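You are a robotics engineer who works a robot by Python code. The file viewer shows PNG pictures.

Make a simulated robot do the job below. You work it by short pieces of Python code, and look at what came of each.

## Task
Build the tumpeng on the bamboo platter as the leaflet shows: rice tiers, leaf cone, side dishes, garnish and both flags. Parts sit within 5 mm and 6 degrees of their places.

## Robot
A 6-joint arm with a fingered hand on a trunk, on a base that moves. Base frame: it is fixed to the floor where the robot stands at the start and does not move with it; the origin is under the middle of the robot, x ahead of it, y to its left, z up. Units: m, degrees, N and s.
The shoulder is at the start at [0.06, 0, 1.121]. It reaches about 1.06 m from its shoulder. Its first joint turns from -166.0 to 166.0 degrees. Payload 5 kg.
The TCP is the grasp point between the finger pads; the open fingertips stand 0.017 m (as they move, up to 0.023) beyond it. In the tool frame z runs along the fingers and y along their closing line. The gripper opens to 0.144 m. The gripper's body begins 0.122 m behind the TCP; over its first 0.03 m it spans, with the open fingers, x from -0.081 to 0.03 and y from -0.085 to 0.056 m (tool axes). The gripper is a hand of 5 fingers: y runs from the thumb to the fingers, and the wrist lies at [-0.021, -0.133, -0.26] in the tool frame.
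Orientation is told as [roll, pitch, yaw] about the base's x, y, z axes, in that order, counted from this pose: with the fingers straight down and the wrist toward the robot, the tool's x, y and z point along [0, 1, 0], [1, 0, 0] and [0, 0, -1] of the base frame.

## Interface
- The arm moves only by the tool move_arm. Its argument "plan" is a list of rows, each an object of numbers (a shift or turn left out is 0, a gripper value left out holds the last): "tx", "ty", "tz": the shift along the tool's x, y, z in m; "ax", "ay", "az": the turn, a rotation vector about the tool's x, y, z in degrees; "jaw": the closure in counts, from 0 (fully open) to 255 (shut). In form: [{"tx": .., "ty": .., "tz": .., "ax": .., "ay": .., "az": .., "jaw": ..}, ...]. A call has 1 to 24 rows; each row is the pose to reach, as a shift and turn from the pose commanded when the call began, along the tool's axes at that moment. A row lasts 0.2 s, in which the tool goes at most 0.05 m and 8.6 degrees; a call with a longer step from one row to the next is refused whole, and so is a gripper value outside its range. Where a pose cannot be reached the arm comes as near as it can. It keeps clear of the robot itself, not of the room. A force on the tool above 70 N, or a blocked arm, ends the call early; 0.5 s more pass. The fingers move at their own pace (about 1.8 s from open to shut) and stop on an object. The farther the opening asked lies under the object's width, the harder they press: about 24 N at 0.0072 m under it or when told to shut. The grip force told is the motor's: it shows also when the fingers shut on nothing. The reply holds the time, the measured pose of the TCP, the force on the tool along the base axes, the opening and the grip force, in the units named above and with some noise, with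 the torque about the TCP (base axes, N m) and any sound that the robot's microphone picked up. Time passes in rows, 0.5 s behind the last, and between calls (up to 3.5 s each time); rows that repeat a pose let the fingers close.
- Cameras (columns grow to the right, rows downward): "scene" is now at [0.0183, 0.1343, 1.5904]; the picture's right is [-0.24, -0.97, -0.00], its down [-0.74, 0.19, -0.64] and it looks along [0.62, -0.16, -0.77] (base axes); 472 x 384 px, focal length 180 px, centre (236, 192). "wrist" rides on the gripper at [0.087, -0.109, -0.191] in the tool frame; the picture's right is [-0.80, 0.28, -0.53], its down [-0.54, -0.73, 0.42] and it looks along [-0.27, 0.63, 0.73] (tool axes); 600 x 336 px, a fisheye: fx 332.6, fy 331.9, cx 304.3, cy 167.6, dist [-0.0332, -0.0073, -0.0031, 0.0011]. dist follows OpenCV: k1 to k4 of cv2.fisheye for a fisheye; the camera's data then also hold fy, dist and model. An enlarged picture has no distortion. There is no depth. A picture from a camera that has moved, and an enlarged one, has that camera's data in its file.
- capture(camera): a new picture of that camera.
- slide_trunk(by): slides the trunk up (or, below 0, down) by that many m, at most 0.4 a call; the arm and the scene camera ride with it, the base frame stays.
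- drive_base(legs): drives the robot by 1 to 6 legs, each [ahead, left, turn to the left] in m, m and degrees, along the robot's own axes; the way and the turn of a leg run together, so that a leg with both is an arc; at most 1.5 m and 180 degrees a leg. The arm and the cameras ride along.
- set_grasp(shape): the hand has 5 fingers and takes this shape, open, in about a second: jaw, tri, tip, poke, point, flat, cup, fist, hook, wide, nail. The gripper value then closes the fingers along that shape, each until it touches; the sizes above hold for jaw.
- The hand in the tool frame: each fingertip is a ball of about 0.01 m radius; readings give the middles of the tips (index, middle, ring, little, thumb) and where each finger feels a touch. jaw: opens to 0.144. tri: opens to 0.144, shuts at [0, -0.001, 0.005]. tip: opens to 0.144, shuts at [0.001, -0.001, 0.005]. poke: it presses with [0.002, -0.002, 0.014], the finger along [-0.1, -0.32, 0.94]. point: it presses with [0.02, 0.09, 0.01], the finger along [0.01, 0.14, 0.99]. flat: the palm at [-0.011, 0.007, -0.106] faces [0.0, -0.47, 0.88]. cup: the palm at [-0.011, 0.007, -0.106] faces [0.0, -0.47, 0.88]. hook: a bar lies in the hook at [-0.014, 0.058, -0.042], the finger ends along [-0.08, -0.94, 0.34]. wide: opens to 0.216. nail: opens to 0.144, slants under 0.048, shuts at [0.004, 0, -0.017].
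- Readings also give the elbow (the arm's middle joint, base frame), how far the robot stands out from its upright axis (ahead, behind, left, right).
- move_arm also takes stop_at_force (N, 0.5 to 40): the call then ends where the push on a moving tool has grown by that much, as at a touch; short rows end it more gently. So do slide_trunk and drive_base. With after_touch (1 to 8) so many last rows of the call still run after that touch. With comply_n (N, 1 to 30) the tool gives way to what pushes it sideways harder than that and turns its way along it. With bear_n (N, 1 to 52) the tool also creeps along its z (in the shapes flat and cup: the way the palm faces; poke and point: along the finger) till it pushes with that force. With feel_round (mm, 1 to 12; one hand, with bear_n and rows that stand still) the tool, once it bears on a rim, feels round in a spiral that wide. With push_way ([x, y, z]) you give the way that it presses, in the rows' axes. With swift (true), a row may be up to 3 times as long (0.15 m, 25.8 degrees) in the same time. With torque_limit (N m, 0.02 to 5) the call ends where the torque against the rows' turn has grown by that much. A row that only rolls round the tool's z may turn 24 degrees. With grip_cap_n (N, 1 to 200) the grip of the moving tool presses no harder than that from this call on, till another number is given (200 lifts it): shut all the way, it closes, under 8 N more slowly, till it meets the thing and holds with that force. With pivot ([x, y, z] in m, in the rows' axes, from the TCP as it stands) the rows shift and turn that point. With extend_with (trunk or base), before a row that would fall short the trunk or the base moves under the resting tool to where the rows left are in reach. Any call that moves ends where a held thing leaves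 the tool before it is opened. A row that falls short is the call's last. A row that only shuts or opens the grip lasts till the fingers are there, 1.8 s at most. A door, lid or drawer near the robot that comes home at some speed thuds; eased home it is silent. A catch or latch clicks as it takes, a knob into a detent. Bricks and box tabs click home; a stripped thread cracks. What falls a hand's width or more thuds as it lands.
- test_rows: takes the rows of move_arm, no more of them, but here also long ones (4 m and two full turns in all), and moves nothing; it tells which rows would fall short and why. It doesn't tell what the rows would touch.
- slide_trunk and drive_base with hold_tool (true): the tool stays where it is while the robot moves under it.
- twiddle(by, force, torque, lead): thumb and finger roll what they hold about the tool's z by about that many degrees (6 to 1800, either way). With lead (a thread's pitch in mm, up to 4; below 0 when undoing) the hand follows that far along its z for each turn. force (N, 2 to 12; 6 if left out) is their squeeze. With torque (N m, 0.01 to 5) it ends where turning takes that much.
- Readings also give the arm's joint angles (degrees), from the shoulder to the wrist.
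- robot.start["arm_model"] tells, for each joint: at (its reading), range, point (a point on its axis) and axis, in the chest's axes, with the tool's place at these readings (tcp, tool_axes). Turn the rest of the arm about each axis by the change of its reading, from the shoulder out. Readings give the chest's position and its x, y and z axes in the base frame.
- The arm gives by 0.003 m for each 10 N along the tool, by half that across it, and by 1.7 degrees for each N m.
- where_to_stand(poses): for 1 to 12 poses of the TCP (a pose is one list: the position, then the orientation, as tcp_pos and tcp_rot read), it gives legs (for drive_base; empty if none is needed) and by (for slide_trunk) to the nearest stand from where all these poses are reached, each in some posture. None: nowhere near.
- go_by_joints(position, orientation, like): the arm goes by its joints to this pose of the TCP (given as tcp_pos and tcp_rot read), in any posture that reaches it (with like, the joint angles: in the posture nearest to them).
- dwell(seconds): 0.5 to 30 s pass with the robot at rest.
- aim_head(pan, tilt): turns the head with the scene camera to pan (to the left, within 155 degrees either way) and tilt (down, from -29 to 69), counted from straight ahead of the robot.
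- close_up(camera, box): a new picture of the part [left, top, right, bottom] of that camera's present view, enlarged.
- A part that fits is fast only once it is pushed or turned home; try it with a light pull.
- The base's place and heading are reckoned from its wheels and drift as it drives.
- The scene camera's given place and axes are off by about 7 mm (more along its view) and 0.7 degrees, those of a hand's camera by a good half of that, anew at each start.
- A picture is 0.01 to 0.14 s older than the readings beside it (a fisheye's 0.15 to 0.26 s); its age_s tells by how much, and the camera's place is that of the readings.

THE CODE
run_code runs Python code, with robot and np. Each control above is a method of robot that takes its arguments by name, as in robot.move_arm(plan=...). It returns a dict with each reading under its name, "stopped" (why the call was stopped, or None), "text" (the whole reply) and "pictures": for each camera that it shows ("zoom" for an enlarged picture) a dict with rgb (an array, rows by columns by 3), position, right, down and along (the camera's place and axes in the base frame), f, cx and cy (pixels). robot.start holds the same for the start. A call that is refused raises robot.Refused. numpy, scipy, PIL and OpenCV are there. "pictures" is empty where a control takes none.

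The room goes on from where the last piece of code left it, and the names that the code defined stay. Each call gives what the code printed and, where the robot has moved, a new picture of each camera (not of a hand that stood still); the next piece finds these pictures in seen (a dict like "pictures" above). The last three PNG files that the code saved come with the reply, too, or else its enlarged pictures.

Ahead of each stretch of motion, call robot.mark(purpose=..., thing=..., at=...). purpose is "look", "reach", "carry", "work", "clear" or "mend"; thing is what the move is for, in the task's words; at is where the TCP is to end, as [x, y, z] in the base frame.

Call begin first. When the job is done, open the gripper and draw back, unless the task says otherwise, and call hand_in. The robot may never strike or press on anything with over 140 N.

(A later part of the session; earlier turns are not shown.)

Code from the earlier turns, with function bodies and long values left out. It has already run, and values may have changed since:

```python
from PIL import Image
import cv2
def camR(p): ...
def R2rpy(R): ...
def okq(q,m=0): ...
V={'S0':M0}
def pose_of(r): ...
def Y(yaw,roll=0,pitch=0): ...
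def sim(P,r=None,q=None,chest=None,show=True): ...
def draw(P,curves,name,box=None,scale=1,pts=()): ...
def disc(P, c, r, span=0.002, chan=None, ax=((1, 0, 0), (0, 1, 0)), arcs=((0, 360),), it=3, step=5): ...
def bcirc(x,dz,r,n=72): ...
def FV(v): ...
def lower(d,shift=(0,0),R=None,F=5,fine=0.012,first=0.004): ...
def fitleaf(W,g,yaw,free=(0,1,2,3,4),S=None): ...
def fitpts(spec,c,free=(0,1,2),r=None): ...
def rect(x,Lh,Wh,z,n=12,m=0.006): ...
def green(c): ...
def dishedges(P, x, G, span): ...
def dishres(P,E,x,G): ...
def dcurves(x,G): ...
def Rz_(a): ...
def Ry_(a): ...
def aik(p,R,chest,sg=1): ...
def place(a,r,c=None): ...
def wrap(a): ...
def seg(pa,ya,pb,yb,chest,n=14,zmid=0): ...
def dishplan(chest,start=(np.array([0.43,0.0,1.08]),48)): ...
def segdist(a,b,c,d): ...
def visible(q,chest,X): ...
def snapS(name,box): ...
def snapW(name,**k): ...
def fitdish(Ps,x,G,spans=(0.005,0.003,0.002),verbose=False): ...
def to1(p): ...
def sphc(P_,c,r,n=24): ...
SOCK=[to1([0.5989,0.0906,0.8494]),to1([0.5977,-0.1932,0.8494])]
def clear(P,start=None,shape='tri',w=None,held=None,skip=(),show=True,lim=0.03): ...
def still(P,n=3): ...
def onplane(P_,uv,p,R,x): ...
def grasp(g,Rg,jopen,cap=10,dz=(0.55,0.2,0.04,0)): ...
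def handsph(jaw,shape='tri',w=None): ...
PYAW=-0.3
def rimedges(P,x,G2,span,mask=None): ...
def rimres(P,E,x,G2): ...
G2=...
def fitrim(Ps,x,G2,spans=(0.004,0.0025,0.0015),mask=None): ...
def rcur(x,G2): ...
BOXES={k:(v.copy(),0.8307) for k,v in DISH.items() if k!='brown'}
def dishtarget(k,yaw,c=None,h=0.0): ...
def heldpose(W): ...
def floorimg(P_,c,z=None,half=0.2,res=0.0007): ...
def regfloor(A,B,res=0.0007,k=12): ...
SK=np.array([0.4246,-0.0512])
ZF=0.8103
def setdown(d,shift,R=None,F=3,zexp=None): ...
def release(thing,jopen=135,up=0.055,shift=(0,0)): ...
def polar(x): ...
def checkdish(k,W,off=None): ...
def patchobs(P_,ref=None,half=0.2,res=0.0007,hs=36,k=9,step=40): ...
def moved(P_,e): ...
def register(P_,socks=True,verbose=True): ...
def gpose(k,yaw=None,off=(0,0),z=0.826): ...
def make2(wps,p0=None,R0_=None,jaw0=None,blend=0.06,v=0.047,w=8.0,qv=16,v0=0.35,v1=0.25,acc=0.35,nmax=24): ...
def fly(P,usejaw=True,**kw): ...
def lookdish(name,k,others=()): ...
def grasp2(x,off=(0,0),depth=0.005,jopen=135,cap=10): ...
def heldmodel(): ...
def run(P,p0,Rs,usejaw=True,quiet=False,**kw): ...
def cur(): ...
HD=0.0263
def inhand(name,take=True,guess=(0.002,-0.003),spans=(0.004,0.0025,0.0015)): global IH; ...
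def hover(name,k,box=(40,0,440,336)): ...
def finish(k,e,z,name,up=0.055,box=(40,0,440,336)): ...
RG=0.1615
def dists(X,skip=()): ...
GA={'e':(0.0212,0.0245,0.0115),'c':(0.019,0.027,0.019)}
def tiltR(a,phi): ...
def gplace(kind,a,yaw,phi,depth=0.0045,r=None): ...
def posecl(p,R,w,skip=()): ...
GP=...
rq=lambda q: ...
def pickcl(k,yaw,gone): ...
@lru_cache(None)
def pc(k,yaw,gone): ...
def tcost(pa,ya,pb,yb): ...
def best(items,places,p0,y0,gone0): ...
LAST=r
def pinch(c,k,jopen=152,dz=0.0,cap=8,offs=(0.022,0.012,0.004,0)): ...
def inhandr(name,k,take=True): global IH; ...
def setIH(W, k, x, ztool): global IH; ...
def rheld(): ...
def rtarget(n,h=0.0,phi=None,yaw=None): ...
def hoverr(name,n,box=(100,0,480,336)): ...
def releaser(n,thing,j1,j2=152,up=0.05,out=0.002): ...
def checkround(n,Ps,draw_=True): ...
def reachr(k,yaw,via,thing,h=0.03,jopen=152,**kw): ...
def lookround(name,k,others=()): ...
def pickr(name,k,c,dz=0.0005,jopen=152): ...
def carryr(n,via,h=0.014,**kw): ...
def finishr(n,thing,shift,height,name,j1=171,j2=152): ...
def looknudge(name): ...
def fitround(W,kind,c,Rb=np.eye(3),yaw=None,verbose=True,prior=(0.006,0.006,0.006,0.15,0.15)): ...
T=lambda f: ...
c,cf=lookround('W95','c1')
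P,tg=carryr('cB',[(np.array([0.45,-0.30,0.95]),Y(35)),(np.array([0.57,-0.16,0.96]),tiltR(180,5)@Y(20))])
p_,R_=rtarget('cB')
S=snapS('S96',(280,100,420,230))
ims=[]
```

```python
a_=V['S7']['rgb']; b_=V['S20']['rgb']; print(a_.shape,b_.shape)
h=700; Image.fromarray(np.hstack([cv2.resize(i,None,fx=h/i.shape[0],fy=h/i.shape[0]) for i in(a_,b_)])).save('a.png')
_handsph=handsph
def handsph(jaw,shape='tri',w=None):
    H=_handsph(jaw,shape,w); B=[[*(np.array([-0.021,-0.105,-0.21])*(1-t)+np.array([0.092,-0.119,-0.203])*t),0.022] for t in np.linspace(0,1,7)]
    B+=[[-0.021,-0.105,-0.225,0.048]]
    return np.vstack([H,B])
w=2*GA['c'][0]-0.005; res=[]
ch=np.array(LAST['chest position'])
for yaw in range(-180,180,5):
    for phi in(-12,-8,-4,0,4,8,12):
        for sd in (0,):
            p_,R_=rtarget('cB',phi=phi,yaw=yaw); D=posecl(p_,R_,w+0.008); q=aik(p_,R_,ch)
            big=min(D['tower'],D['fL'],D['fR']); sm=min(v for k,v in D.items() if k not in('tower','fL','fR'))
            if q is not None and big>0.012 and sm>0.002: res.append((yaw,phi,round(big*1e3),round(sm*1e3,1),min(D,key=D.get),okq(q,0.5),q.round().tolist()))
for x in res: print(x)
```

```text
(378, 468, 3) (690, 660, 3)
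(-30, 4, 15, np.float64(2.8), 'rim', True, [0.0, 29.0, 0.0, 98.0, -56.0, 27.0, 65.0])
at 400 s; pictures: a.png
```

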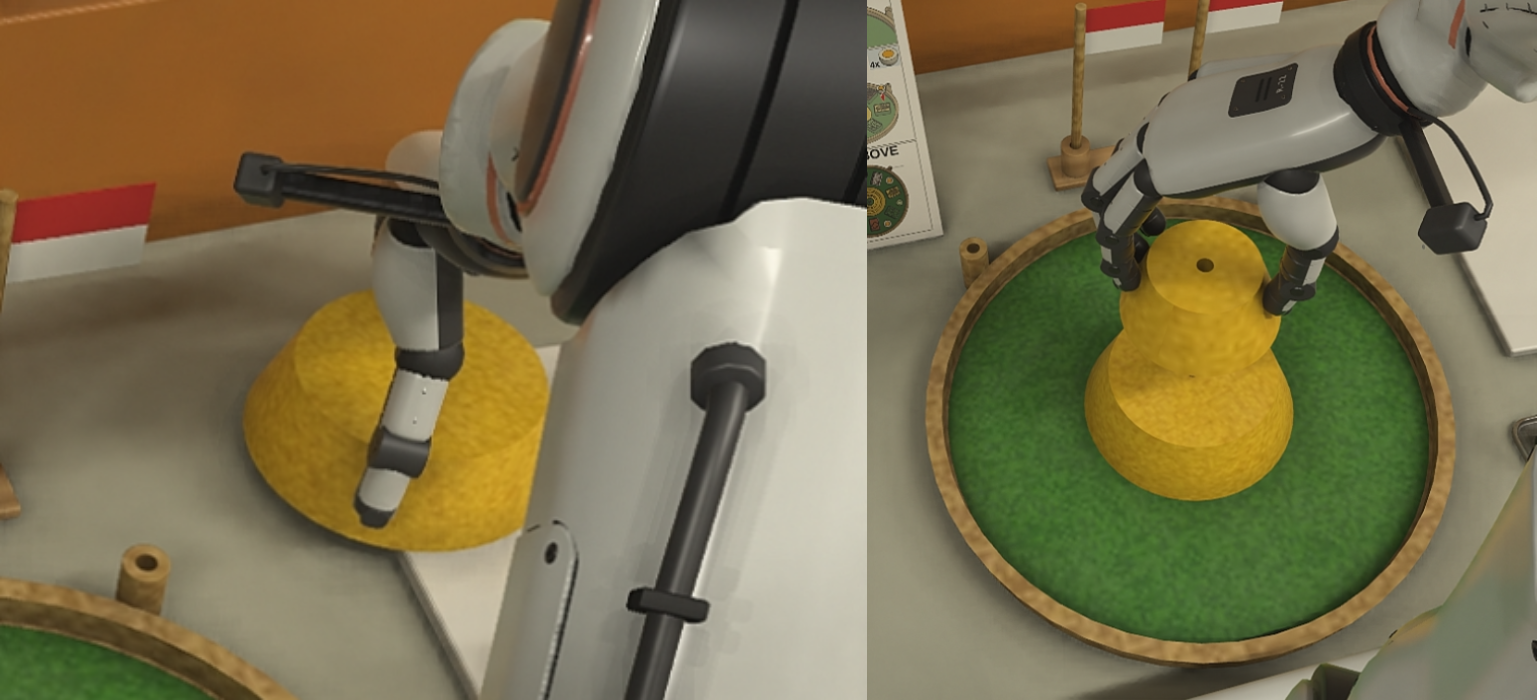

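```python
def rt2(yaw,phi,psi,a=180):
    T=tiltR(a,phi)@tiltR(a-90,psi); Rp=T@Y(yaw); c,Rd=IH['tool']; u=T[:,2]; ang=np.arccos(u[2]); rb=0.019
    b=np.r_[place(a+PYAW,RG),ZF+rb*np.sin(ang)]
    return b-Rp@(c-0.027*Rd[:,2]),Rp
for yaw in range(-180,180,10):
    best=None
    for phi in range(-12,13,3):
        for psi in range(-12,13,3):
            if np.hypot(phi,psi)>13: continue
            p_,R_=rt2(yaw,phi,psi); D=posecl(p_,R_,w+0.008); q=aik(p_,R_,ch)
            big=min(D['tower'],D['fL'],D['fR']); sm=min(v for k,v in D.items() if k not in('tower','fL','fR')); sc=min(big/4,sm)-0.00005*np.hypot(phi,psi)
            if best is None or sc>best[0]: best=(sc,phi,psi,{k:round(float(v*1e3),1) for k,v in D.items() if v<0.008 or (k in('tower','fL','fR') and v<0.04)},None if q is None else (okq(q,0.5),q.round().tolist()))
    print(yaw,best[1:])
print(BOXES)
```

```text
-180 (9, -3, {'tower': 24.6, 'rim': 6.1, 'brown': 6.4, 'fL': 34.1, 'fR': 31.5}, None)
-170 (9, 6, {'tower': 27.0, 'rim': 5.9, 'brown': 7.2}, None)
-160 (9, 9, {'tower': 31.3, 'rim': 5.6, 'brown': 5.7, 'fL': 39.1}, None)
-150 (6, 9, {'tower': 39.4, 'rim': 3.5, 'brown': 4.7, 'fL': 25.4}, None)
-140 (6, 9, {'tower': 39.8, 'rim': 4.6, 'brown': 3.0, 'fL': 24.4}, None)
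-130 (3, 12, {'rim': 4.5, 'brown': 5.8, 'fL': 37.3}, None)
-120 (0, 12, {'rim': 6.5, 'brown': 6.4, 'red': 6.9}, (True, [-10.0, 75.0, 0.0, 21.0, -96.0, 142.0, 71.0]))
-110 (-9, 6, {'brown': 5.3, 'red': 7.0}, None)
-100 (-12, 3, {'brown': 4.4, 'red': 6.4}, None)
-90 (-12, 3, {'brown': 5.7, 'red': 4.3}, (True, [-7.0, 65.0, 0.0, 36.0, -78.0, 118.0, 55.0]))
-80 (-12, 0, {'brown': 6.1, 'red': 5.8}, (True, [-6.0, 57.0, 0.0, 48.0, -68.0, 102.0, 57.0]))
-70 (-9, -3, {'rim': 6.4, 'red': 5.9}, (True, [-4.0, 48.0, 0.0, 63.0, -58.0, 83.0, 60.0]))
-60 (3, -12, {'rim': 6.0, 'brown': 7.2, 'red': 7.8}, (True, [1.0, 34.0, 0.0, 87.0, -44.0, 48.0, 69.0]))
-50 (6, -9, {'tower': 21.5, 'rim': 6.0, 'red': 5.7}, (True, [1.0, 30.0, 0.0, 95.0, -49.0, 35.0, 73.0]))
-40 (3, -3, {'tower': 27.8, 'rim': 2.9, 'red': 3.2}, (True, [-0.0, 31.0, 0.0, 94.0, -53.0, 35.0, 67.0]))
-30 (3, 0, {'tower': 19.3, 'rim': 1.9, 'red': 3.4}, (True, [0.0, 30.0, 0.0, 97.0, -54.0, 28.0, 61.0]))
-20 (3, 6, {'tower': 20.1, 'rim': 2.8, 'red': 4.0}, (True, [-1.0, 29.0, 0.0, 98.0, -59.0, 25.0, 57.0]))
-10 (3, 12, {'tower': 24.4, 'rim': 3.6, 'red': 5.9}, (True, [-1.0, 29.0, 0.0, 99.0, -61.0, 23.0, 50.0]))
0 (3, -12, {'tower': 20.1, 'rim': 3.3}, (True, [13.0, 32.0, 0.0, 95.0, 44.0, 27.0, -59.0]))
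10 (3, -6, {'tower': 11.5, 'rim': 2.6, 'brown': 6.3}, (True, [12.0, 32.0, 0.0, 94.0, 43.0, 28.0, -69.0]))
20 (6, 9, {'tower': 11.9, 'rim': 3.5}, (True, [7.0, 29.0, 0.0, 97.0, 29.0, 19.0, -65.0]))
30 (3, 6, {'tower': 9.1, 'rim': 2.2, 'brown': 5.7, 'fL': 39.8}, (True, [10.0, 33.0, 0.0, 89.0, 30.0, 35.0, -80.0]))
40 (3, 12, {'tower': 10.7, 'rim': 3.3, 'brown': 7.2, 'fL': 32.4}, (True, [9.0, 35.0, 0.0, 86.0, 20.0, 40.0, -84.0]))
50 (-6, 3, {'tower': 26.9, 'rim': 3.4, 'brown': 3.1, 'fL': 13.8}, (True, [13.0, 48.0, 0.0, 64.0, 14.0, 70.0, -96.0]))
60 (-3, 12, {'tower': 20.6, 'rim': 6.2, 'brown': 7.2, 'red': 3.9, 'fL': 15.9}, (True, [10.0, 47.0, 0.0, 64.0, 7.0, 71.0, -102.0]))
70 (-6, 6, {'brown': 3.9, 'red': 3.0, 'fL': 10.7}, (True, [12.0, 57.0, 0.0, 47.0, 3.0, 92.0, -116.0]))
80 (-6, 3, {'brown': 2.8, 'red': 2.2, 'fL': 13.4, 'fR': 37.9}, (True, [13.0, 67.0, 0.0, 31.0, -2.0, 109.0, -129.0]))
90 (-9, 0, {'brown': 3.1, 'red': 3.8, 'fL': 9.4, 'fR': 16.8}, None)
100 (-6, -3, {'brown': 1.7, 'red': 4.1, 'fL': 13.0, 'fR': 13.5}, None)
110 (-3, -6, {'brown': 2.6, 'red': 5.0, 'fL': 16.4, 'fR': 11.9}, None)
120 (3, -9, {'rim': 7.9, 'brown': 5.1, 'red': 5.3, 'fL': 32.6, 'fR': 23.2}, None)
130 (6, -9, {'rim': 6.4, 'red': 4.8, 'fL': 36.1, 'fR': 27.0}, None)
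140 (9, -9, {'tower': 34.0, 'rim': 6.6, 'red': 4.9, 'fL': 39.1, 'fR': 35.2}, None)
150 (9, -9, {'tower': 28.9, 'rim': 5.7, 'red': 7.1, 'fL': 34.8, 'fR': 36.4}, None)
160 (9, -3, {'tower': 25.2, 'rim': 6.1, 'red': 6.6, 'fL': 35.4}, None)
170 (9, 6, {'tower': 24.2, 'rim': 7.0, 'red': 6.5, 'fL': 30.1}, None)
{'brown': (array([ 0.548 , -0.1091, 65.3624]), 0.8366), 'yellow': (array([ 0.4538, -0.1828, 12.0577]), 0.8366), 'green': (array([  0.3386,  -0.1589, -38.7049]), 0.8366), 'orange': (array([  0.2883,  -0.0503, -89.7815]), 0.8366), 'purple': (array([   0.3389,    0.0563, -140.9463]), 0.8366), 'white': (array([   0.457 ,    0.0814, -193.7718]), 0.8366), 'red': (array([   0.5494,    0.0086, -243.853 ]), 0.8366)}
at 400 s; pictures: none, as the robot has not moved
```

```python
def rt3(yaw,phi,psi,a=180,h=0,f=0.3):
    T=tiltR(a,phi)@tiltR(a-90,psi); Rp=T@Y(yaw); c,Rd=IH['tool']; u=T[:,2]; ang=np.arccos(u[2]); rb=0.019
    b=np.r_[place(a+PYAW,RG)-u[:2]*0.027*(1-f),ZF+rb*np.sin(ang)+h]
    return b-Rp@(c-0.027*Rd[:,2]),Rp
for yaw in range(-85,-34,5):
  for lim in(4,7,10):
    best=None
    for phi in np.arange(-10,10.1,1):
        for psi in np.arange(-10,10.1,1):
            if np.hypot(phi,psi)>lim: continue
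            p_,R_=rt3(yaw,phi,psi); D=posecl(p_,R_,w+0.008)
            big=min(D['tower'],D['fL'],D['fR']); sm=min(v for k,v in D.items() if k not in('tower','fL','fR')); sc=min(big/5,sm)-0.00005*np.hypot(phi,psi)
            if best is None or sc>best[0]: best=(sc,float(phi),float(psi),{k:round(float(v*1e3),1) for k,v in D.items() if v<0.008 or (k in('tower','fL','fR') and v<0.04)},aik(p_,R_,ch))
    print(yaw,lim,best[1:4],None if best[4] is None else best[4].round().tolist())
```

```text
-85 4 (-4.0, 0.0, {'brown': 2.1, 'red': 2.6}) [-7.0, 50.0, 0.0, 61.0, -65.0, 92.0, 74.0]
-85 7 (-6.0, 1.0, {'brown': 2.8, 'red': 2.6}) [-7.0, 53.0, 0.0, 57.0, -67.0, 96.0, 71.0]
-85 10 (-9.0, 1.0, {'brown': 3.2, 'red': 3.5}) [-7.0, 56.0, 0.0, 51.0, -69.0, 102.0, 65.0]
-80 4 (-3.0, -1.0, {'brown': 2.6, 'red': 2.3}) [-6.0, 47.0, 0.0, 66.0, -62.0, 84.0, 75.0]
-80 7 (-7.0, 0.0, {'brown': 3.8, 'red': 3.1}) [-6.0, 51.0, 0.0, 60.0, -65.0, 92.0, 68.0]
-80 10 (-10.0, 0.0, {'brown': 4.2, 'red': 3.9}) [-6.0, 54.0, 0.0, 54.0, -66.0, 97.0, 62.0]
-75 4 (0.0, -4.0, {'brown': 3.1, 'red': 3.1}) [-5.0, 42.0, 0.0, 74.0, -58.0, 73.0, 77.0]
-75 7 (-6.0, -3.0, {'brown': 3.9, 'red': 3.6}) [-5.0, 47.0, 0.0, 65.0, -59.0, 83.0, 67.0]
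-75 10 (-9.0, -3.0, {'brown': 4.3, 'red': 4.0}) [-5.0, 50.0, 0.0, 60.0, -60.0, 89.0, 62.0]
-70 4 (0.0, -4.0, {'brown': 5.7, 'red': 2.7}) [-4.0, 40.0, 0.0, 77.0, -57.0, 68.0, 76.0]
-70 7 (-3.0, -6.0, {'brown': 5.2, 'red': 3.7}) [-3.0, 42.0, 0.0, 73.0, -54.0, 71.0, 69.0]
-70 10 (-7.0, -7.0, {'brown': 5.2, 'red': 4.8}) [-3.0, 45.0, 0.0, 67.0, -53.0, 78.0, 62.0]
-65 4 (-2.0, -3.0, {'rim': 7.7, 'red': 2.5}) [-4.0, 40.0, 0.0, 78.0, -57.0, 66.0, 71.0]
-65 7 (-3.0, -6.0, {'rim': 7.0, 'red': 3.5}) [-3.0, 40.0, 0.0, 76.0, -52.0, 66.0, 67.0]
-65 10 (-4.0, -9.0, {'rim': 6.3, 'brown': 7.5, 'red': 5.0}) [-2.0, 41.0, 0.0, 75.0, -48.0, 67.0, 64.0]
-60 4 (-2.0, -3.0, {'rim': 5.9, 'red': 2.6}) [-4.0, 39.0, 0.0, 80.0, -55.0, 61.0, 69.0]
-60 7 (-3.0, -6.0, {'rim': 5.2, 'red': 3.6}) [-2.0, 39.0, 0.0, 79.0, -51.0, 61.0, 65.0]
-60 10 (-3.0, -9.0, {'rim': 4.7, 'red': 4.8}) [-1.0, 38.0, 0.0, 79.0, -46.0, 60.0, 63.0]
-55 4 (-2.0, -3.0, {'rim': 4.4, 'red': 2.9}) [-3.0, 37.0, 0.0, 83.0, -54.0, 56.0, 67.0]
-55 7 (-2.0, -6.0, {'rim': 3.9, 'red': 3.7}) [-2.0, 37.0, 0.0, 83.0, -49.0, 55.0, 64.0]
-55 10 (1.0, -9.0, {'rim': 4.5, 'red': 4.2}) [-0.0, 34.0, 0.0, 86.0, -46.0, 48.0, 66.0]
-50 4 (0.0, -4.0, {'rim': 3.4, 'red': 3.2}) [-2.0, 34.0, 0.0, 87.0, -52.0, 48.0, 66.0]
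-50 7 (2.0, -6.0, {'rim': 3.8, 'red': 3.6}) [-1.0, 33.0, 0.0, 90.0, -50.0, 44.0, 68.0]
-50 10 (4.0, -9.0, {'tower': 32.0, 'rim': 4.1, 'red': 4.2}) [1.0, 32.0, 0.0, 92.0, -46.0, 39.0, 69.0]
-45 4 (1.0, -3.0, {'rim': 2.4, 'red': 2.6}) [-1.0, 33.0, 0.0, 90.0, -53.0, 42.0, 66.0]
-45 7 (4.0, -5.0, {'tower': 29.7, 'rim': 3.4, 'red': 3.1}) [-0.0, 31.0, 0.0, 94.0, -53.0, 37.0, 71.0]
-45 10 (6.0, -7.0, {'tower': 19.0, 'rim': 4.1, 'red': 3.7}) [1.0, 30.0, 0.0, 96.0, -52.0, 32.0, 73.0]
-40 4 (3.0, -2.0, {'tower': 30.6, 'rim': 2.4, 'red': 2.2}) [-1.0, 31.0, 0.0, 94.0, -55.0, 36.0, 68.0]
-40 7 (5.0, -4.0, {'tower': 19.9, 'rim': 3.2, 'red': 2.8}) [0.0, 30.0, 0.0, 96.0, -55.0, 31.0, 71.0]
-40 10 (5.0, -5.0, {'tower': 18.3, 'rim': 3.1, 'red': 3.4}) [1.0, 30.0, 0.0, 96.0, -52.0, 31.0, 70.0]
-35 4 (4.0, 0.0, {'tower': 23.4, 'rim': 2.6, 'red': 2.2}) [-1.0, 30.0, 0.0, 96.0, -59.0, 31.0, 70.0]
-35 7 (5.0, -2.0, {'tower': 16.0, 'rim': 2.9, 'red': 2.8}) [0.0, 30.0, 0.0, 98.0, -57.0, 29.0, 70.0]
-35 10 (5.0, -2.0, {'tower': 16.0, 'rim': 2.9, 'red': 2.8}) [0.0, 30.0, 0.0, 98.0, -57.0, 29.0, 70.0]
at 400 s; pictures: none, as the robot has not moved
```

```python
GP['cB']=('c',180,-60,0)
tg,Rp=rt3(-60,-2,-7,h=0.014); p0,Rs=cur(); print(tg,R2rpy(Rp))
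P=make2([(p0+[0,0,0.06],Rs),(np.array([0.46,-0.26,0.965]),Y(22)),(np.array([0.565,-0.09,0.985]),Y(-28)),(tg+[0,0,0.075],Rp),(tg+[0,0,0.03],Rp),(tg,Rp)]); Q=sim(P); print(len(P),Q.round().astype(int)); b=clear(P,shape='tip',w=w,held=rheld(),lim=0.06)
```

```text
[ 0.5866 -0.0536  0.8553] [  1.8083   7.0517 -60.0109]
rows 21 min [  -2.   16.    0.   76.  -49.   37. -138.] max [50. 37.  0. 96. 22. 79. 64.] step [ 5.  3.  0.  4. 11.  8. 15.] end [ -2.  37.   0.  80. -49.  61.  64.] OK
21 [[  50   30    0   96   20   76 -138]
 [  50   29    0   96   19   78 -138]
 [  49   26    0   95   18   79 -135]
 [  47   24    0   94   19   78 -126]
 [  43   23    0   93   21   73 -115]
 [  39   22    0   91   22   67 -103]
 [  34   20    0   91   22   60  -89]
 [  30   18    0   93   21   52  -75]
 [  25   17    0   95   17   45  -59]
 [  22   16    0   96   11   41  -44]
 [  18   16    0   96    2   38  -29]
 [  15   16    0   95   -7   37  -13]
 [  11   17    0   94  -17   38    2]
 [   7   18    0   91  -28   42   17]
 [   4   21    0   88  -37   47   30]
 [   2   24    0   85  -42   53   39]
 [   0   27    0   82  -45   59   47]
 [  -1   30    0   78  -48   64   52]
 [  -2   34    0   76  -49   67   58]
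 [  -2   35    0   78  -49   64   61]
 [  -2   36    0   79  -49   62   63]
 [  -2   37    0   80  -49   61   64]]
clear: {'rim': (16, 20, [0.014, 0.007, 0.026]), 'brown': (18, 20, [0.003, 0.031, -0.001]), 'red': (15, 20, [0.0, -0.027, 0.004]), 'tower': (60, 20, [-0.014, -0.008, 0.026])}
at 400 s; pictures: none, as the robot has not moved
```

```python
robot.mark(purpose='carry',thing='cucumber slice',at=(tg-[0,0,0.014]).tolist())
r=fly(P,usejaw=False)
o,W=hoverr('W97','cB')
S=snapS('S97',(190,110,310,235)); Image.fromarray(S['rgb']).save('b.png')
```

```text
stopped: None | t=404.5 tcp_pos=[0.5871, -0.0512, 0.8537] tcp_rot=[1.8, 6.9, -59.7] force=[0.0, 0.8, -0.1] wrist_torque=[-0.02, 0.0, -0.01] width=0.0321 grasp_force=7.9 joint angles=[-1.9, 37.2, 0.0, 79.5, -49.4, 60.2, 64.6] chest position=[-0.1783, -0.0002, 1.0207]
  > touch: [[0.0002, 0.0177, 0.0065], -, -, -, [-0.0008, -0.02, 0.0044]]
reg: patches 0 sockets 1 shift [-1.1  2.1  0.2] [ 0.07  0.05 -0.  ] mad 0.05
body [ 0.5879 -0.05    0.8524] tilt [7.09 2.58] mad 0.07
rigid to go [-0.9 -6.1] height 13.2 axis [ 0.034 -0.119  0.992]
ray+tilt to go [-0.6 -5.7] height 13.4 axis [ 0.045 -0.123  0.991]
free to go [-0.6 -5.4] height 12.8 axis [ 0.045 -0.123  0.991]
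at 405 s; pictures: scene, wrist, a.png, b.png
```

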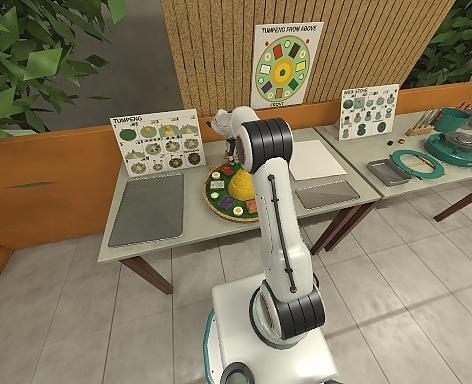

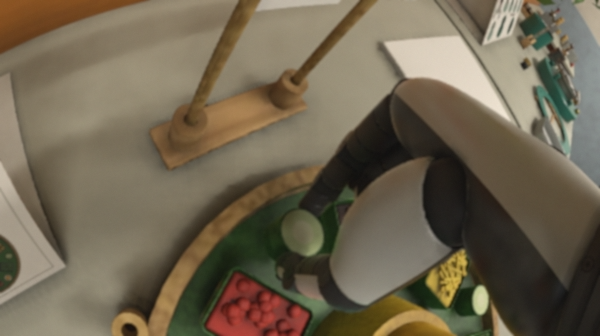

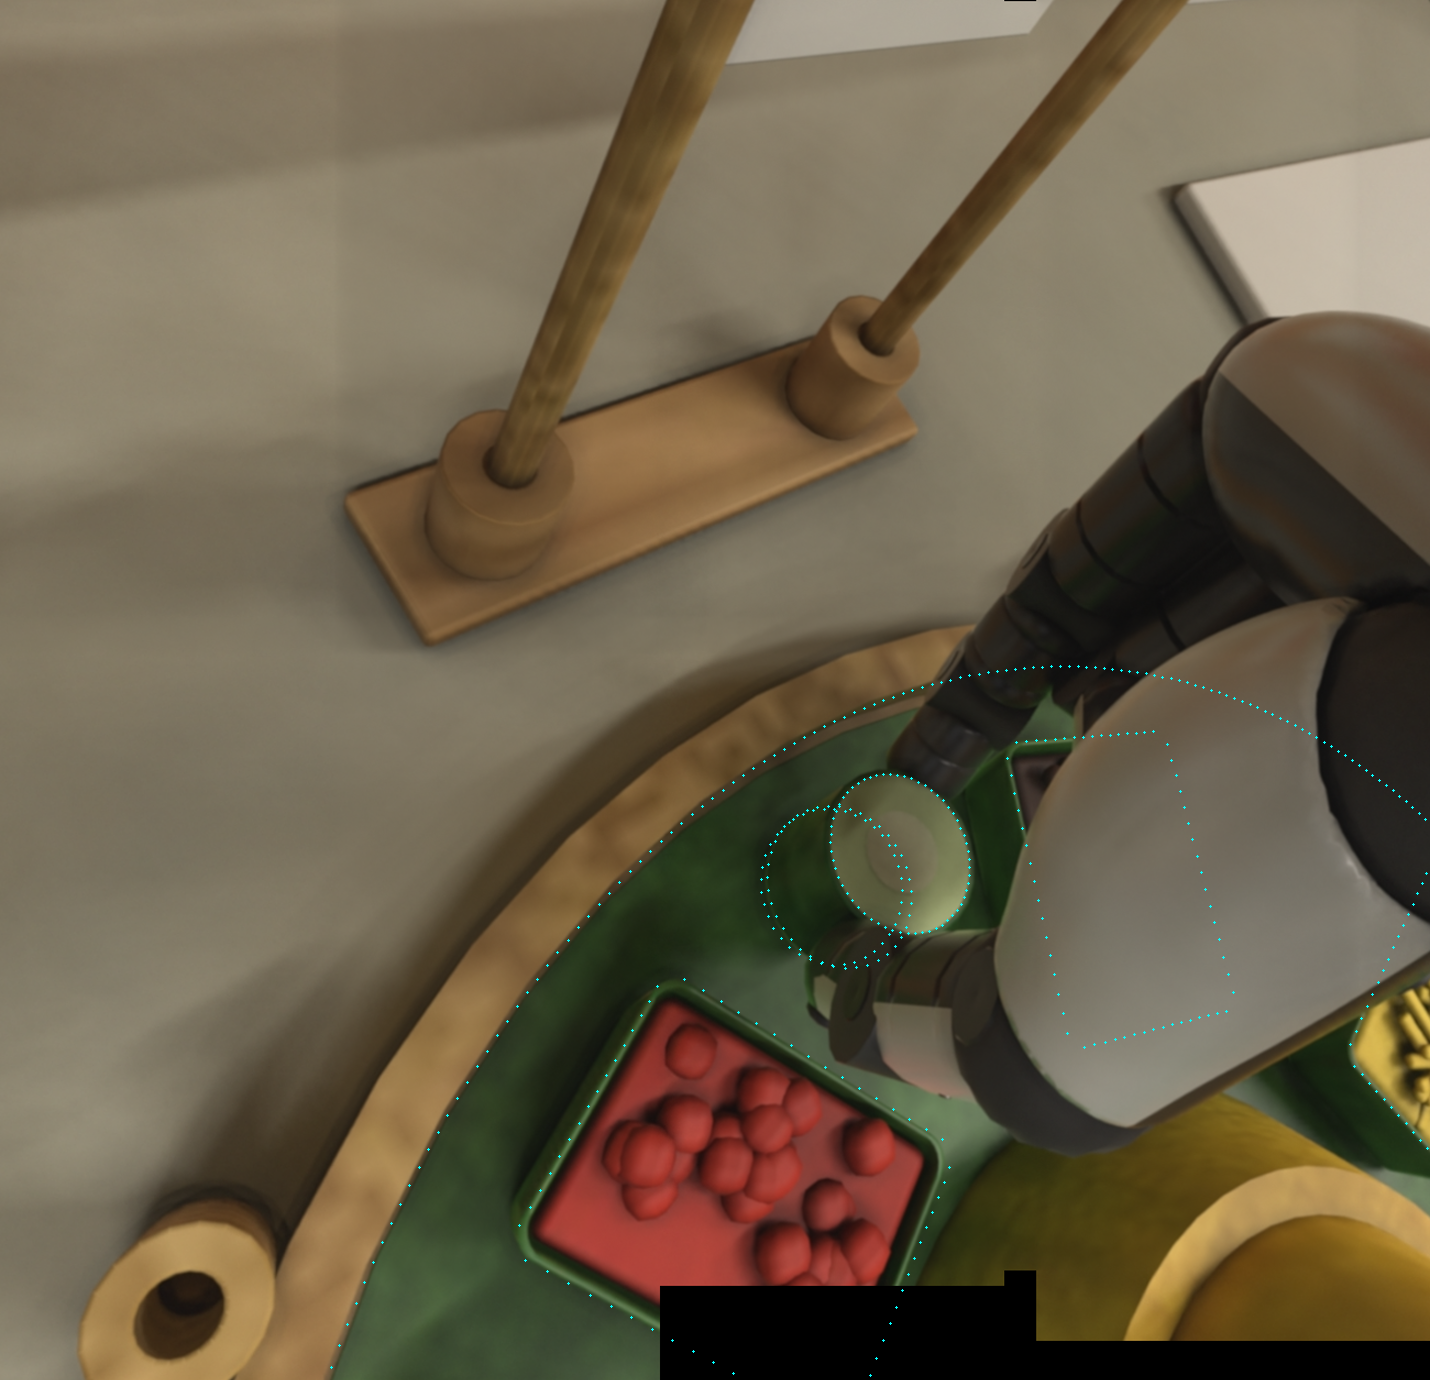

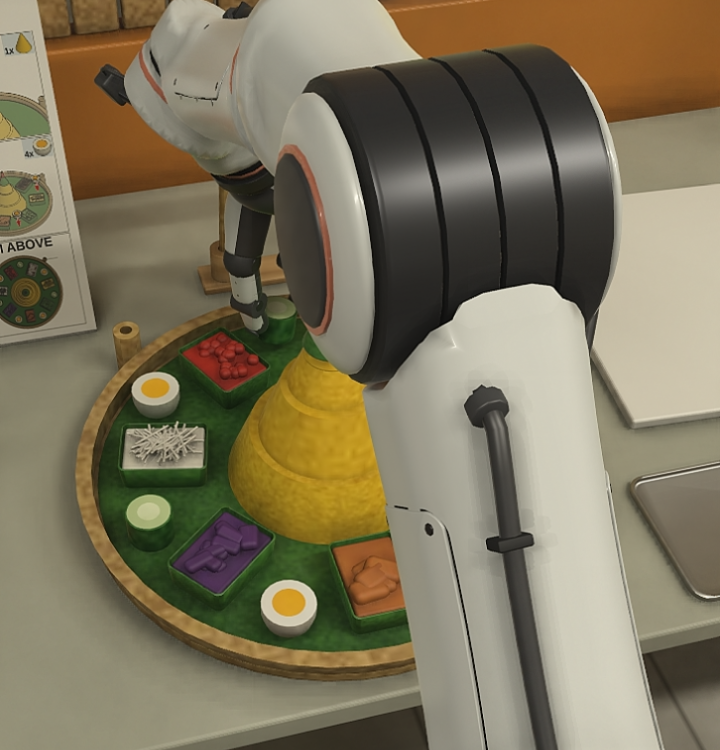

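```python
g2=[*G2[:2],ZF+HD,G2[3]]
W0=FV('W97')
for nm,Wv in(('reg',W),('raw',W0)):
    x,n,m=fitrim([Wv],BOXES['red'][0],g2); print(nm,'red vs known',((x-BOXES['red'][0])*[1e3,1e3,1]).round(1),n,m)
    x,n,m=fitrim([Wv],BOXES['brown'][0],g2); print(nm,'brown vs known',((x-BOXES['brown'][0])*[1e3,1e3,1]).round(1),n,m)
    c,rr,m=disc(Wv,SOCK[0],0.0054,0.003,chan=(1,1,0),it=4); print(nm,'sock',((c-SOCK[0])*1e3).round(1),rr,m)
    print(nm,'cuc',(Wv['position']+camR(Wv)@IH['cam'][0]).round(4))
print(place(180+PYAW,RG), pose_of(LAST)[0])
draw(W0,[bcirc(np.r_[SK,0.8277,0,0],0,0.196,400),bcirc(np.r_[SK,0.8277,0,0],0,0.209,400),bcirc(np.r_[SOCK[0],0,0],0,0.0054,30)]+sum([rcur(v[0],[*G2[:2],ZF+HD]) for v in BOXES.values()],[]),'a.png',box=(0,600,1300,1400),scale=1.1)
```

```text
reg red vs known [ 0.6  0.4 -0.1] [ 6 12  7 14] 0.09541350118719771
reg brown vs known [ 0.6  1.1 -0.5] [5 0 0 6] 0.03441752622650375
reg sock [ 0.  -0.1  0. ] 0.005497331656579937 0.021940674400794564
reg cuc [ 0.588  -0.0492  0.8527]
raw red vs known [ 2.  -2.  -0.1] [ 6 12  7 14] 0.10606277395545362
raw brown vs known [ 1.9 -1.6  0.1] [5 0 0 6] 0.018555588726608535
raw sock [ 1.4 -2.4  0. ] 0.0054892381598204264 0.020914092803564228
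raw cuc [ 0.5893 -0.0515  0.8526]
[ 0.5861 -0.052 ] [ 0.5871 -0.0512  0.8537]
at 405 s; pictures: a.png
```

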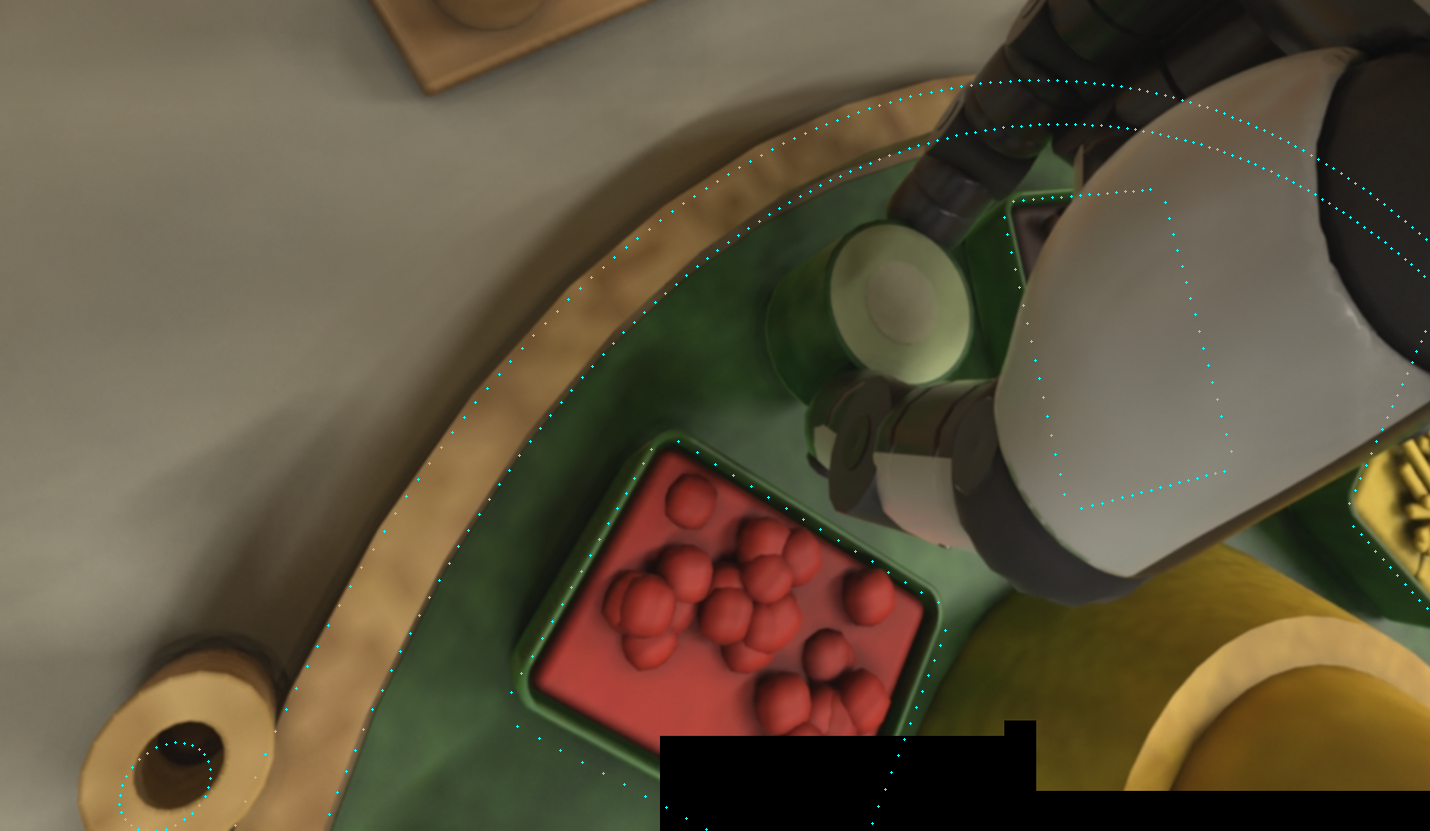

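```python
p,R=cur(); height=0.0131
r=lower(height+0.005,(-0.0012,-0.0032),F=2,fine=height+0.005); print([r['fingertips'][i] for i in(0,4)])
assert r['stopped'] and abs(p[2]-r['tcp_pos'][2]-height)<0.004,(p[2]-r['tcp_pos'][2],height)
releaser('cB','cucumber slice',174,158,up=0.06,out=0.0)
W=register(snapW('W98',nx=4,ny=2,box=(100,0,480,336))); checkround('cB',[W])
Image.fromarray(W['rgb']).save('b.png')
```

```text
rows 6 min [ -2.  37.   0.  80. -49.  58.  65.] max [ -2.  38.   0.  81. -49.  60.  67.] step [0. 0. 0. 0. 0. 0. 0.] end [ -2.  38.   0.  81. -49.  58.  67.] OK
stopped: stopped in row 6: the force on the tool changed by as much as was asked; the commanded pose now lies on the row's line, as far along as the tool got | t=406.3 tcp_pos=[0.5845, -0.0561, 0.8406] tcp_rot=[1.8, 6.9, -59.6] force=[0.4, -0.9, 0.5] wrist_torque=[0.0, 0.0, 0.0] width=0.032 grasp_force=7.8 joint angles=[-1.6, 37.6, 0.0, 80.8, -49.5, 58.3, 66.0] chest position=[-0.1783, -0.0002, 1.0206]
  > touch: [[-0.0002, 0.0184, 0.0057], -, -, -, [-0.0008, -0.0199, 0.0039]]
[[0.0002, 0.0241, 0.0058], [0.0, -0.0278, 0.0042]]
stopped: None | t=409.0 tcp_pos=[0.5841, -0.0546, 0.9012] tcp_rot=[1.8, 6.9, -59.6] force=[-0.5, 0.7, -0.9] wrist_torque=[0.0, 0.0, -0.01] width=0.0546 grasp_force=0.0 joint angles=[-1.6, 34.2, 0.0, 77.4, -48.9, 65.2, 59.3] chest position=[-0.1783, -0.0002, 1.0207]
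reg: patches 0 sockets 1 shift [-0.6  1.3  0.1] [ 0.07  0.03 -0.  ] mad 0.03
cB wrist error [-1.5 -1.1] r 0.0089 m 0.04
at 409 s; pictures: scene, wrist, a.png, b.png
```

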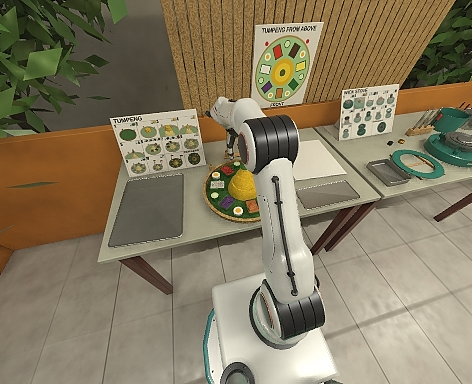

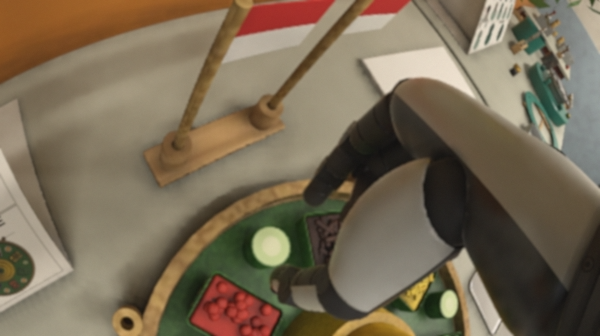

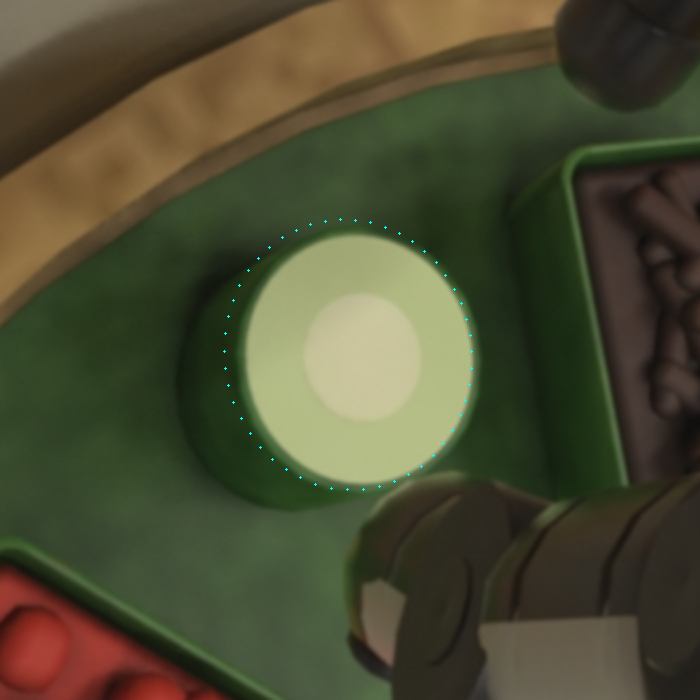

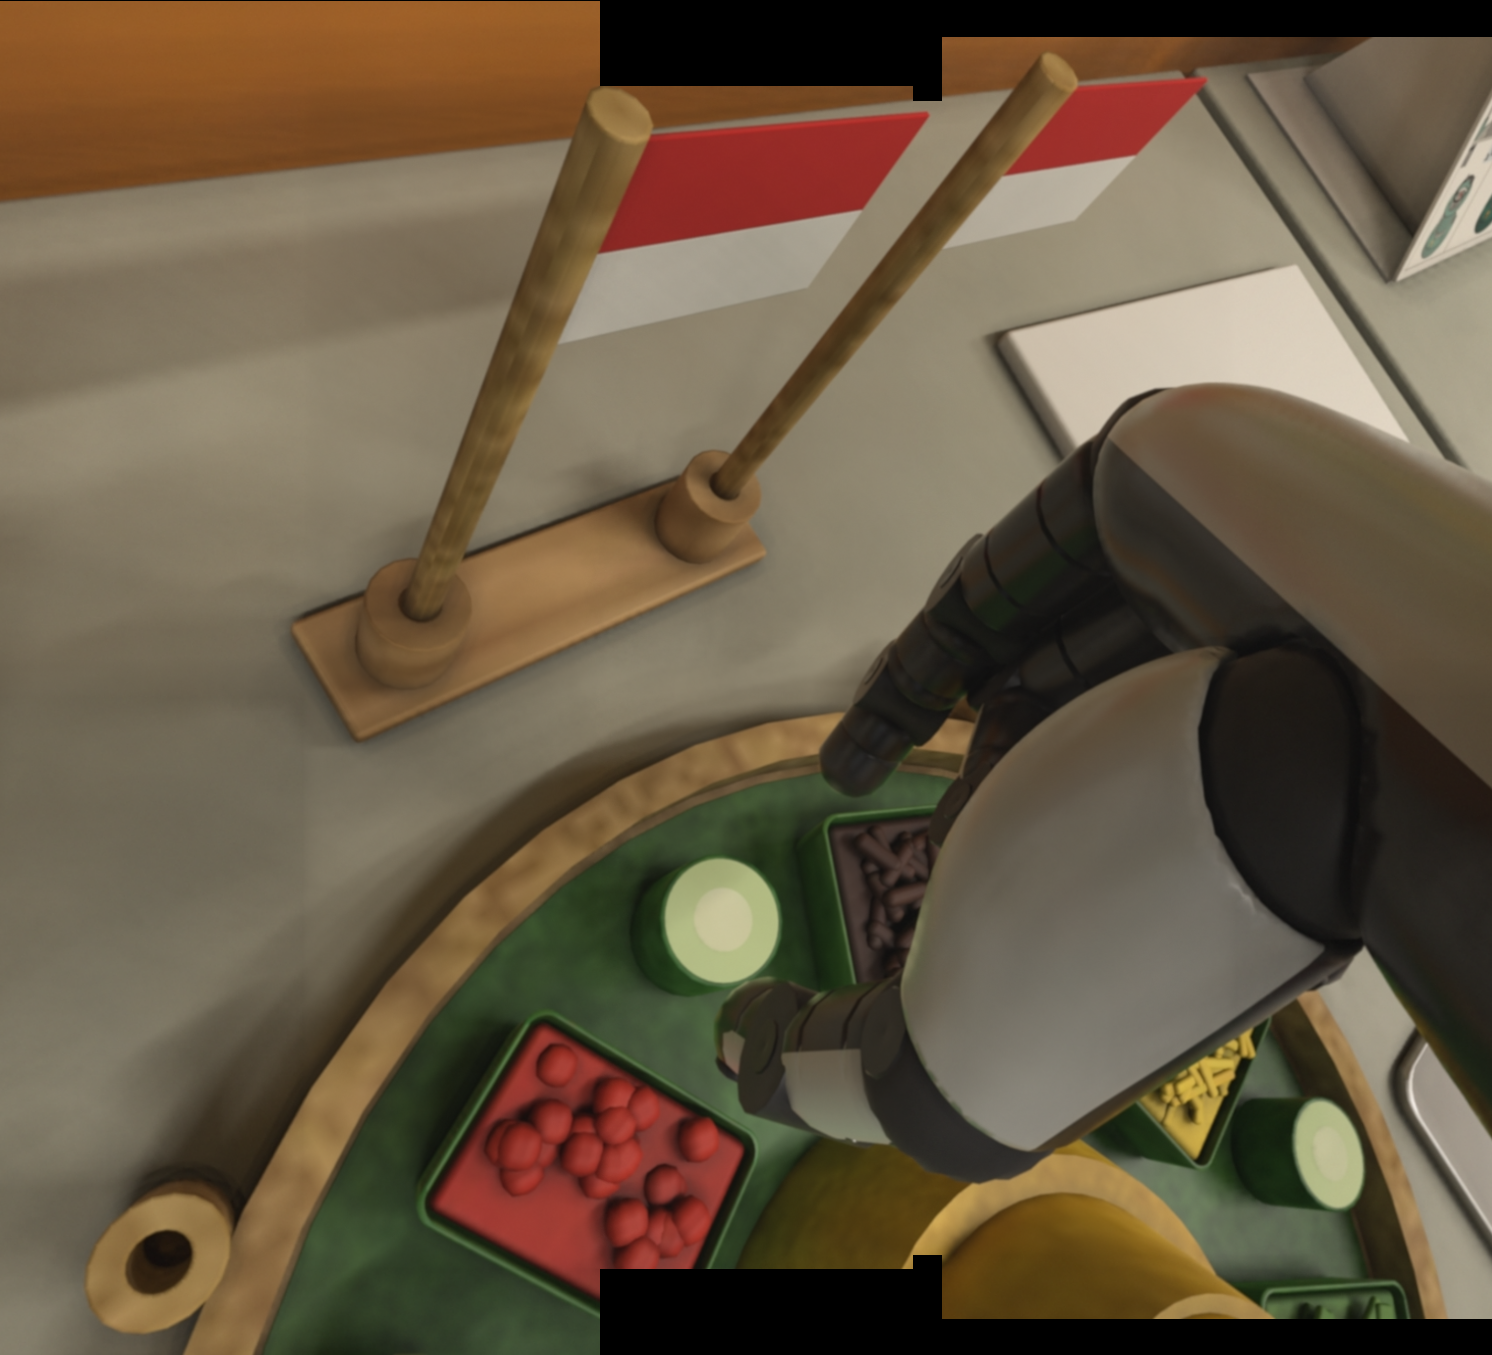

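```python
S=snapS('S98',(160,135,212,175)); im=S['rgb']; Image.fromarray(cv2.resize(im,None,fx=3.5,fy=3.5,interpolation=cv2.INTER_CUBIC)).save('a.png')
Image.fromarray(cv2.resize(V['S91']['rgb'],None,fx=1.5,fy=1.5,interpolation=cv2.INTER_CUBIC)).save('b.png')
print([k for k in V if k[0]=='W'])
```

```text
['W0', 'W1', 'W2', 'W3', 'W4', 'W5', 'W6', 'W7', 'W8', 'W9', 'W10', 'W11', 'W12', 'W13', 'W14', 'W15', 'W16', 'W17', 'W19', 'W20', 'W21', 'W22', 'W23', 'W25', 'W26', 'W27', 'W28', 'W29', 'W30', 'W31', 'W32', 'W33', 'W34', 'W35', 'W36', 'W37', 'W38', 'W39', 'W40', 'W41', 'W42', 'W43', 'W44', 'W45', 'W46', 'W47', 'W48', 'W49', 'W50', 'W51', 'W52', 'W53', 'W54', 'W55', 'W56', 'W57', 'W58', 'W59', 'W60', 'W61', 'W62', 'W63', 'W64', 'W65', 'W66', 'W67', 'W68', 'W69', 'W70', 'W71', 'W72', 'W73', 'W74', 'W75', 'W76', 'W77', 'W78', 'W79', 'W80', 'W81', 'W82', 'W83', 'W84', 'W85', 'W86', 'W87', 'W88', 'W89', 'W90', 'W91', 'W92', 'W93', 'W94', 'W95', 'W96', 'W97', 'W98']
at 409 s; pictures: a.png, b.png
```

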